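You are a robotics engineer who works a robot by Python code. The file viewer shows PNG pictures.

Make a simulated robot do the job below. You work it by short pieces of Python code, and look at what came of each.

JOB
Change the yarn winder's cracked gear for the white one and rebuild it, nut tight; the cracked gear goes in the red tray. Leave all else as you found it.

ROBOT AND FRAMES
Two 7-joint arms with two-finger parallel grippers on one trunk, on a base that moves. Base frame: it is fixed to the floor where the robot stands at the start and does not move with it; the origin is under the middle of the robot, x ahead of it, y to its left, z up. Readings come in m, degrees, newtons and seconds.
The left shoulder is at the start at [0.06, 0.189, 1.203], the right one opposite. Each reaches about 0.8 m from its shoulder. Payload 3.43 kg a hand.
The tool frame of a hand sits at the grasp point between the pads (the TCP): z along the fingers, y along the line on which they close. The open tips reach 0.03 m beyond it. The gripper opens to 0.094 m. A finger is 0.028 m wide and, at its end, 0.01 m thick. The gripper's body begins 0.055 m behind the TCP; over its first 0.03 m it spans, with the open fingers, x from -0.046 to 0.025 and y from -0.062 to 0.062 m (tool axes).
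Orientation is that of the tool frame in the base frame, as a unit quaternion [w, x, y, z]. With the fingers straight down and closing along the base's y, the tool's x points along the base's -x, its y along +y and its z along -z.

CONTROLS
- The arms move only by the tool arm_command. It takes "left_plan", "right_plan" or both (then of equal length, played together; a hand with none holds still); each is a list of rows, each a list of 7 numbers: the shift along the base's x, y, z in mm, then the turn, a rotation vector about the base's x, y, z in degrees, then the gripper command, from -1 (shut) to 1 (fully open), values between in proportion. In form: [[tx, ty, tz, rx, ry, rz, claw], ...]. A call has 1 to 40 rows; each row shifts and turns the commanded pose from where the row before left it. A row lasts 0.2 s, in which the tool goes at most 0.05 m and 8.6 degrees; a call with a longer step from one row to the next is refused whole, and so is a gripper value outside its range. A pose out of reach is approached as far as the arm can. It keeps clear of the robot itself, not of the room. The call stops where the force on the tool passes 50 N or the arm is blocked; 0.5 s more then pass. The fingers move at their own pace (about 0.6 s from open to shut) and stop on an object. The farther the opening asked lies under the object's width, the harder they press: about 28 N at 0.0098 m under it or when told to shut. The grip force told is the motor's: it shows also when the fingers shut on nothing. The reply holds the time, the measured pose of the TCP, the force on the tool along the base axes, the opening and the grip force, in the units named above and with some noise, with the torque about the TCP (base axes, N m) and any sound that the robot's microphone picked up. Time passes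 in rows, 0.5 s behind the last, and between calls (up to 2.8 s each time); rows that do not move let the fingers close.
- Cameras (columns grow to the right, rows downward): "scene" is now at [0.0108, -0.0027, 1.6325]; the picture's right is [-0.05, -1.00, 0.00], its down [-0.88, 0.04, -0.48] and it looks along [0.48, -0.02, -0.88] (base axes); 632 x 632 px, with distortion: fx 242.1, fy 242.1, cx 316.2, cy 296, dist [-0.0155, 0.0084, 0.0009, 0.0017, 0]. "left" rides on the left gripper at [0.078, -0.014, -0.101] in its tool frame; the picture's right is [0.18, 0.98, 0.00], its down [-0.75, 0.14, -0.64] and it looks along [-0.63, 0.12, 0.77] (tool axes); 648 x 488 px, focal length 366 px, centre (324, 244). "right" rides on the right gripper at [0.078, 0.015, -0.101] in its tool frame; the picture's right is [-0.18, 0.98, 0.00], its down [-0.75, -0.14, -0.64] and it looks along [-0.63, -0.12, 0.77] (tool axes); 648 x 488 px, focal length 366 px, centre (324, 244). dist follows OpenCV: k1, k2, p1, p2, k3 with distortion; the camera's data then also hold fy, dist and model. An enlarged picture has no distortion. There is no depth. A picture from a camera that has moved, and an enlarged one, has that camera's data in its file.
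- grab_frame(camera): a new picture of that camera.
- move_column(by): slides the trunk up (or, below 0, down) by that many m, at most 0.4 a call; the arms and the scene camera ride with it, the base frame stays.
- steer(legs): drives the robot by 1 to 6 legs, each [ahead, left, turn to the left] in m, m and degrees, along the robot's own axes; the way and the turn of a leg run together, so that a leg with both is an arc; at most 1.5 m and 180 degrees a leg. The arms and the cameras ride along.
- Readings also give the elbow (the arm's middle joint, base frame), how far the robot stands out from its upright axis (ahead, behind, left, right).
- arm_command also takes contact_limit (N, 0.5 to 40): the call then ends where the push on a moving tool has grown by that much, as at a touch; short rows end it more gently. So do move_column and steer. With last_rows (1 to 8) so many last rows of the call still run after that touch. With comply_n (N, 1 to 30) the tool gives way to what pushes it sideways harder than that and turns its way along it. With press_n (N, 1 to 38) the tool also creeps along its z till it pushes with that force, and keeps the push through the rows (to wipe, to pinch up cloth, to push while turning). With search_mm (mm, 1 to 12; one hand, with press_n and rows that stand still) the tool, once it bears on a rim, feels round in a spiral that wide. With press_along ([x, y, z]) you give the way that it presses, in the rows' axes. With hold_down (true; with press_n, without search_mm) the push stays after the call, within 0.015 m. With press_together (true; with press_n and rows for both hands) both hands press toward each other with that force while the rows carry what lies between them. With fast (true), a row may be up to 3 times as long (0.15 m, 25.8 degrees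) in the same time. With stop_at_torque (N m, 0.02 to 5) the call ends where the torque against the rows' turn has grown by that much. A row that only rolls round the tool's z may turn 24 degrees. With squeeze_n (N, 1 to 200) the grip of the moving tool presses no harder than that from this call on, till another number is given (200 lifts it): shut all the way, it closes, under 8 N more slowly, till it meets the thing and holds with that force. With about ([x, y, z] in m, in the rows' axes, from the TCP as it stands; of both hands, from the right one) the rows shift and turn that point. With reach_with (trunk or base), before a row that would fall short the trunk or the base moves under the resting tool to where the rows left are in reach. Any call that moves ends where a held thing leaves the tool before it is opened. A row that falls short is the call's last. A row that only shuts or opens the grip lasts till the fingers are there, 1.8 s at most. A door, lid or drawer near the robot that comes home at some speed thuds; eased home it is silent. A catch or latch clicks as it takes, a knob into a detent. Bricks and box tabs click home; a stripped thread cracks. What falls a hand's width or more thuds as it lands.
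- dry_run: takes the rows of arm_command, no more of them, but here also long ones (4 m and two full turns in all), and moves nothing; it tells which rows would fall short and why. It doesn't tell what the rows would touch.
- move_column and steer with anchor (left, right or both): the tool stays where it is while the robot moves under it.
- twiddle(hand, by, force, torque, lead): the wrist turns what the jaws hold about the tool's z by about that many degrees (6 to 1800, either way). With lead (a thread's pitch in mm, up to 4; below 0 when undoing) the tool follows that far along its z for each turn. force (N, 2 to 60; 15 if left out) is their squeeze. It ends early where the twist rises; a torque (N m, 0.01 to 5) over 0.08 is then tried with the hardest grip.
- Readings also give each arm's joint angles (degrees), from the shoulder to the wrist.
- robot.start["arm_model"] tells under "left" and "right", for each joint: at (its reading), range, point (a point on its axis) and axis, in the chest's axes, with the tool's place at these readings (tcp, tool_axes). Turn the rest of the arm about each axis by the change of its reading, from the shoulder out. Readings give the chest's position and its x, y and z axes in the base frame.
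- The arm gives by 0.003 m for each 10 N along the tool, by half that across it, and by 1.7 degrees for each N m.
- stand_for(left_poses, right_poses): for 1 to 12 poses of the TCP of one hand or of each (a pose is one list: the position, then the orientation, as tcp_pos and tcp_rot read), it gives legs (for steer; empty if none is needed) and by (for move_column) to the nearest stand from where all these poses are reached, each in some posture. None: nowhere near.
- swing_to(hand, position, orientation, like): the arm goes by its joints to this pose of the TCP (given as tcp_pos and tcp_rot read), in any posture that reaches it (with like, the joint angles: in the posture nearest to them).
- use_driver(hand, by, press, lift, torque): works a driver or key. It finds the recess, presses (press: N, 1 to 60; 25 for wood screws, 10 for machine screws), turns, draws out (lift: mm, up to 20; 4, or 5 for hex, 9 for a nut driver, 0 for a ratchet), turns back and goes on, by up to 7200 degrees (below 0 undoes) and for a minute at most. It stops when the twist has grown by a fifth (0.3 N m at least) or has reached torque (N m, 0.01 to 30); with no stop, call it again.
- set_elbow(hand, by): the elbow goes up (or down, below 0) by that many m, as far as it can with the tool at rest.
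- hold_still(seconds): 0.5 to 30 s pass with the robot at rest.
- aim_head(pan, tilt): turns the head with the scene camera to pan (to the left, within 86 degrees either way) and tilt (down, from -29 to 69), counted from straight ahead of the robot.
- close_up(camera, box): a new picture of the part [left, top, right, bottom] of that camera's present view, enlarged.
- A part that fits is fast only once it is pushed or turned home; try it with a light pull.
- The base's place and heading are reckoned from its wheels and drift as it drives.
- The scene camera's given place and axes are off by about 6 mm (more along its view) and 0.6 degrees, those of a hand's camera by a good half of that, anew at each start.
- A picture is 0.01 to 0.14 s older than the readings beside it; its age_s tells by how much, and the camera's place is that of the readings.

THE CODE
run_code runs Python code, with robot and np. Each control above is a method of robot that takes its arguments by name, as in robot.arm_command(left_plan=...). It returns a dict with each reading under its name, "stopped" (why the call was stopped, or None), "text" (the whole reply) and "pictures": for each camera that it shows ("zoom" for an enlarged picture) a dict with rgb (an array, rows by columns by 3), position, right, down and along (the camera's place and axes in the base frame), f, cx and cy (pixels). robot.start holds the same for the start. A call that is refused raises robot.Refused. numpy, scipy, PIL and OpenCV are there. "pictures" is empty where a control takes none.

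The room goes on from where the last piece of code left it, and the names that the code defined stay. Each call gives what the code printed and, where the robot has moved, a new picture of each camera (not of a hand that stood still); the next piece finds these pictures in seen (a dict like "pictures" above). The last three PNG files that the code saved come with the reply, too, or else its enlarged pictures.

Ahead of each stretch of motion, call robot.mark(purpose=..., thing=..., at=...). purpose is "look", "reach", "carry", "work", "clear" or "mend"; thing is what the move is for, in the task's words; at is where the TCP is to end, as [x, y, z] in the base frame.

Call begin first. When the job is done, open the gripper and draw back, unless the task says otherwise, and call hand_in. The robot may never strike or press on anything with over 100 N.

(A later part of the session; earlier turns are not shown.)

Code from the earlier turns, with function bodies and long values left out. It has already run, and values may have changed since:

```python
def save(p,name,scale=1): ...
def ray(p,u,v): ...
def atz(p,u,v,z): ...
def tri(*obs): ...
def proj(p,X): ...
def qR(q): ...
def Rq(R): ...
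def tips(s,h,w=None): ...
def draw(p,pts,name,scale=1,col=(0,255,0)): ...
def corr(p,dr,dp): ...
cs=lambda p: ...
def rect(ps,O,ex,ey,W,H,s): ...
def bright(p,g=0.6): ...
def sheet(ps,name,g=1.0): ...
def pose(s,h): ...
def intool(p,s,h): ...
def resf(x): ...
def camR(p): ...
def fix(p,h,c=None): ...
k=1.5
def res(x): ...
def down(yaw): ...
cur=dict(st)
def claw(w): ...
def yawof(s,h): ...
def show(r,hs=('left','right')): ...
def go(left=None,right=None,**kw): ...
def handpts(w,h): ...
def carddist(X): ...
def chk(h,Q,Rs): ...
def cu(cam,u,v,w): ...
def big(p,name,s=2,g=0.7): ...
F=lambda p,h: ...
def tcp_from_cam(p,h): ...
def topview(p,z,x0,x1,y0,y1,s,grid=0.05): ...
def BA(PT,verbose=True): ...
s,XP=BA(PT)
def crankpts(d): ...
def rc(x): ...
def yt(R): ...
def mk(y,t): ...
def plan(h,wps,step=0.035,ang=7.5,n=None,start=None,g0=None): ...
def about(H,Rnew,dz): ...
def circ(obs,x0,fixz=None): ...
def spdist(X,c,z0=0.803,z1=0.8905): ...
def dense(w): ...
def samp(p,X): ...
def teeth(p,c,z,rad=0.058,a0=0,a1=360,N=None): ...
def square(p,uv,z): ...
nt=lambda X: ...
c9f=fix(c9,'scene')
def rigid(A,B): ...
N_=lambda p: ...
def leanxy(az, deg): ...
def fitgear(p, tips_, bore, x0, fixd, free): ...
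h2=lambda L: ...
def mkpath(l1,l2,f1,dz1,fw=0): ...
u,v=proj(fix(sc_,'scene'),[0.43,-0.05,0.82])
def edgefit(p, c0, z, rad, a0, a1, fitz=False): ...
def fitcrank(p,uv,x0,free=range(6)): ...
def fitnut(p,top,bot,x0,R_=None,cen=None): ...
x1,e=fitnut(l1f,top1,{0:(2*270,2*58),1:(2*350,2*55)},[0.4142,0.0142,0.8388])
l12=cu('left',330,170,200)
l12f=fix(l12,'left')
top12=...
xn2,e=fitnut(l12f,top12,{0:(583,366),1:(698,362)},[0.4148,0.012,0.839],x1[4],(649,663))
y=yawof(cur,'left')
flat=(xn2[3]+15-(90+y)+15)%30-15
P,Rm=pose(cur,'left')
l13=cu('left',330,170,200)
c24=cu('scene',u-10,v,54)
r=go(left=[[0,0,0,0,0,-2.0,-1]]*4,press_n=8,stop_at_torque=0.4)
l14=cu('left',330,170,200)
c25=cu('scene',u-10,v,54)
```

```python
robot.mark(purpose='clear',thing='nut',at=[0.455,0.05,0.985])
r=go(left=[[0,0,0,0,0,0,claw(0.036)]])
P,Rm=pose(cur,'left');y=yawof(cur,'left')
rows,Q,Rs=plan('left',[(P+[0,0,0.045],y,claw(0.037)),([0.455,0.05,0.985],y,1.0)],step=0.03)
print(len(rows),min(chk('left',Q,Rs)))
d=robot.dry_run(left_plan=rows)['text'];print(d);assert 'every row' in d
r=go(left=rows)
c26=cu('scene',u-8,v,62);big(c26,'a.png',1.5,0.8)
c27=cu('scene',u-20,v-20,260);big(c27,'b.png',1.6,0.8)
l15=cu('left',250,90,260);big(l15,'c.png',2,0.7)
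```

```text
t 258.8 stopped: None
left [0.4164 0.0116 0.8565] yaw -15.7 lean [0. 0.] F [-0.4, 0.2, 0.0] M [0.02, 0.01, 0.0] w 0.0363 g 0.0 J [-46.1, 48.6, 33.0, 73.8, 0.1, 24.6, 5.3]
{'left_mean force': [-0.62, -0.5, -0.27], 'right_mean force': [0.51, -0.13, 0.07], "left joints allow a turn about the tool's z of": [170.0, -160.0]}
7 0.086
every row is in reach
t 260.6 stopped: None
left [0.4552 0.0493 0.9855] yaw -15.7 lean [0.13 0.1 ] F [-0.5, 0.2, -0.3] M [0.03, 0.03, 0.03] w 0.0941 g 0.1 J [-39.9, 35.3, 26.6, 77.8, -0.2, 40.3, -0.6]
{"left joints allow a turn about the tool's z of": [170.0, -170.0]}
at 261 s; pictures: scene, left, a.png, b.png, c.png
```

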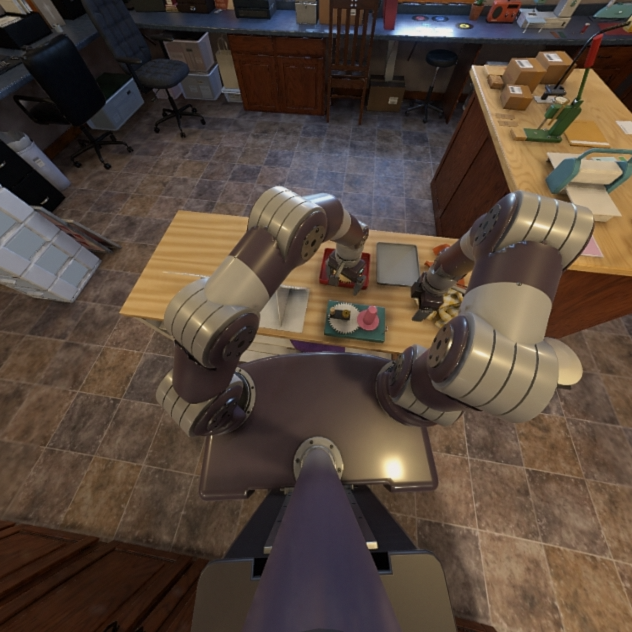

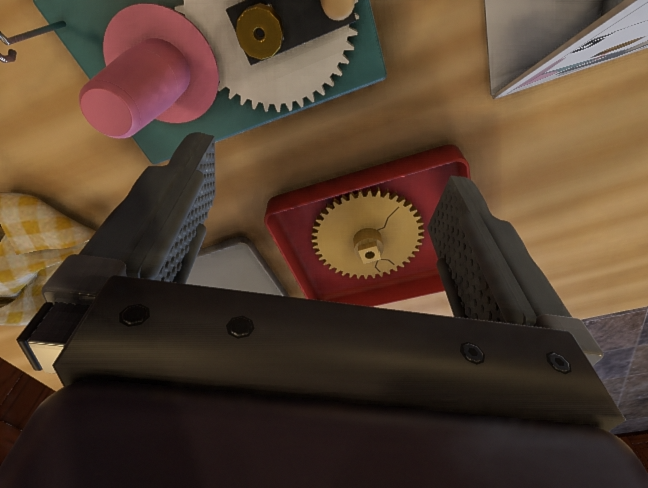

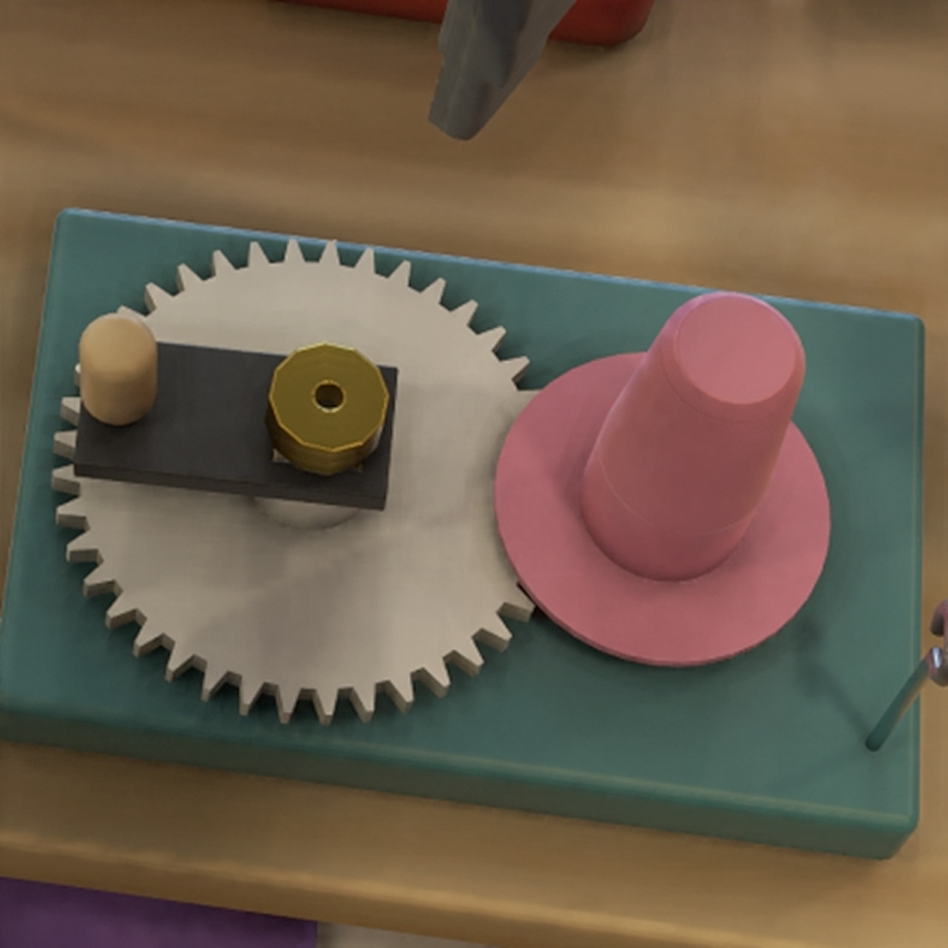

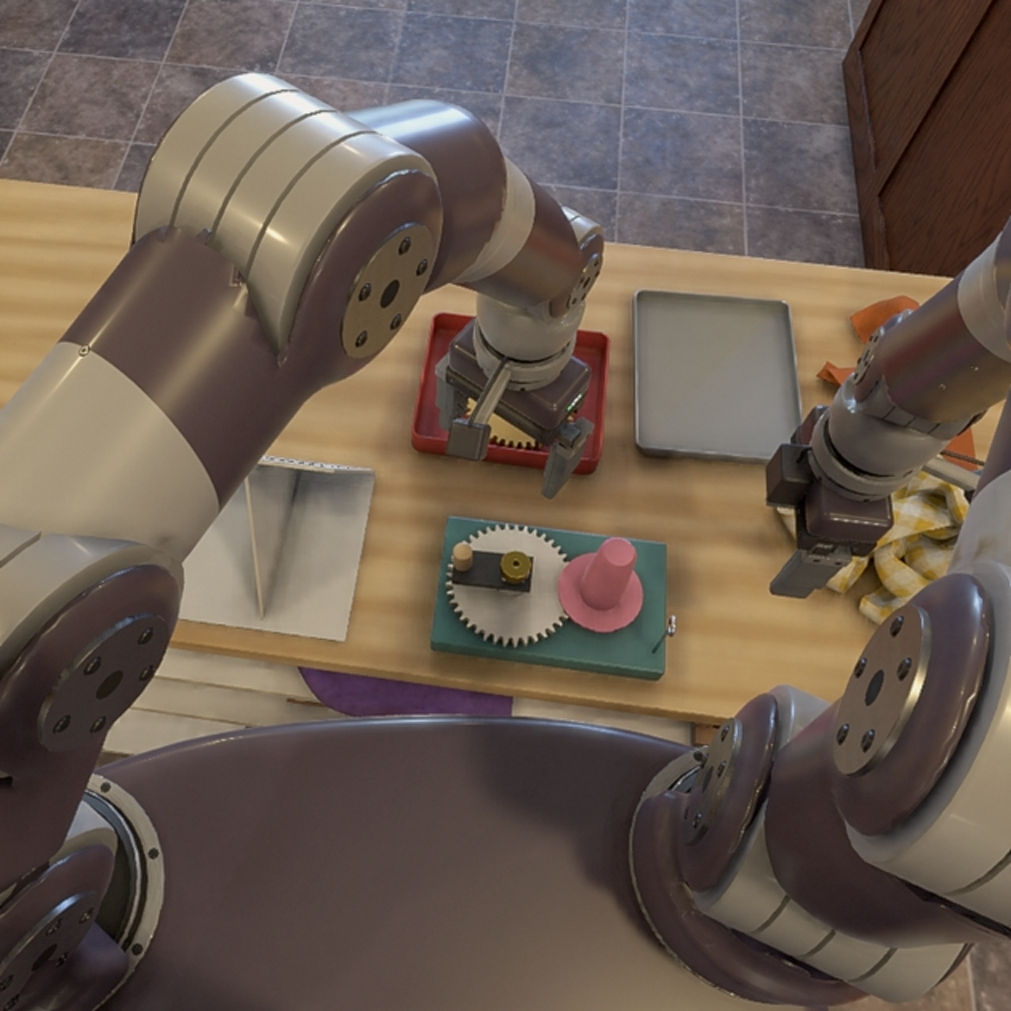

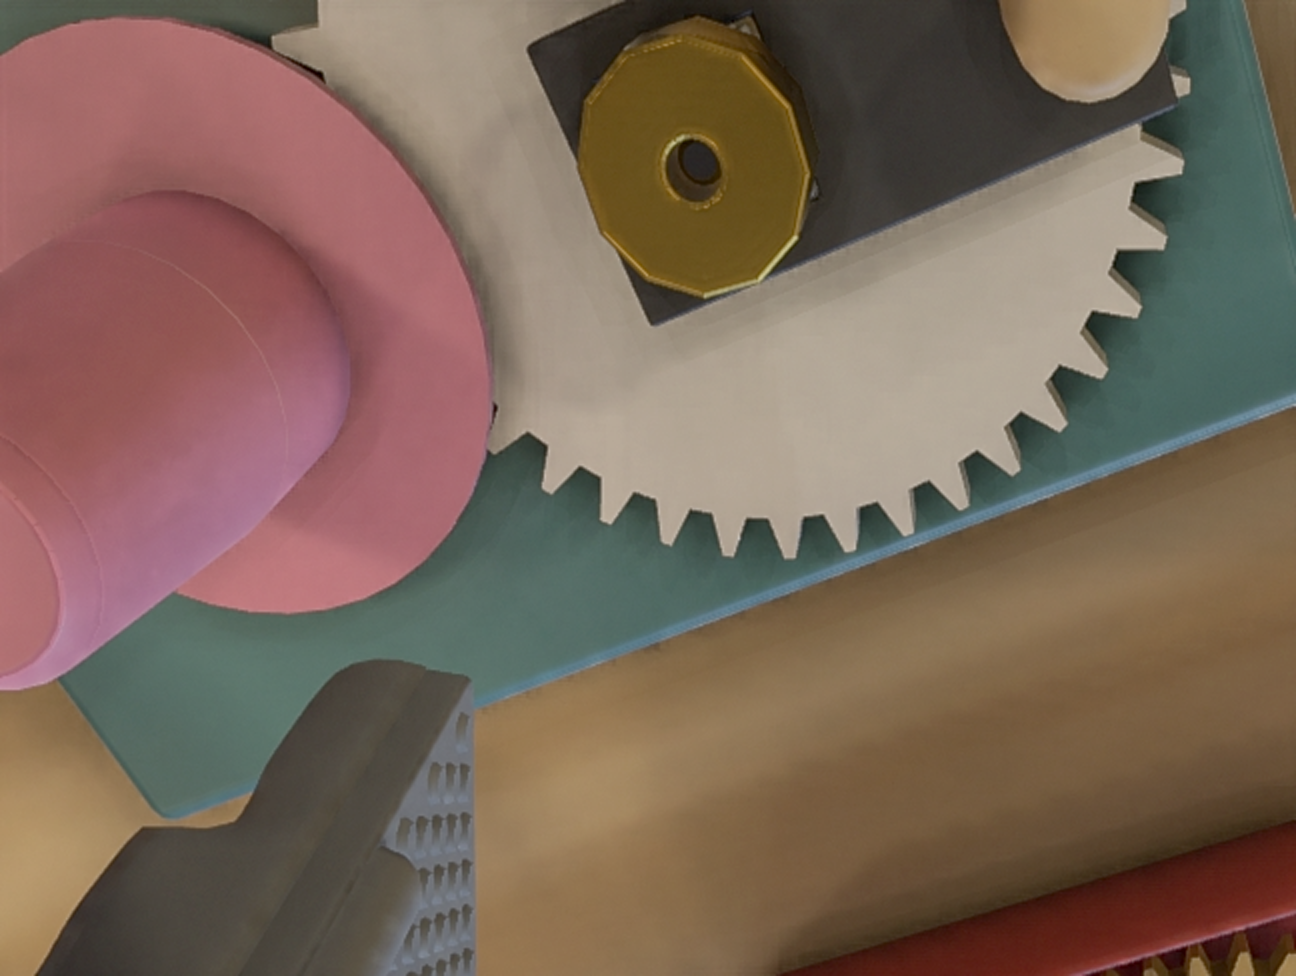

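```python
c26f=fix(c26,'scene');Lf=fix(seen['left'],'left');l15f=fix(l15,'left')
print('nut top',tri((c26f,329/k,396/k),(l15f,694/2,170/2)),'start',XP['nut0'].round(4))
print('spindle top',tri((c26f,733/k,348/k),(Lf,106,113)),'start',XP['sptop'].round(4))
print('base corners',atz(c26f,58/k,209/k,0.789).round(4),N_(atz(c9f,106/k,445/k,0.789)).round(4),atz(c26f,923/k,315/k,0.789).round(4),N_(atz(c9f,809/k,261/k,0.789)).round(4))
```

```text
nut top (array([0.4157, 0.0126, 0.8368]), [0.0005, 0.0005]) start [0.4146 0.0143 0.8399]
spindle top (array([ 0.4358, -0.0682,  0.8897]), [0.0, 0.0]) start [ 0.4357 -0.0666  0.89  ]
base corners [0.4612 0.0952 0.789 ] [0.4621 0.0942] [ 0.5155 -0.1146  0.789 ] [ 0.5148 -0.1148]
at 261 s; pictures: none, as the robot has not moved
```

Request:
hand_in()

```text
Handed in.
```

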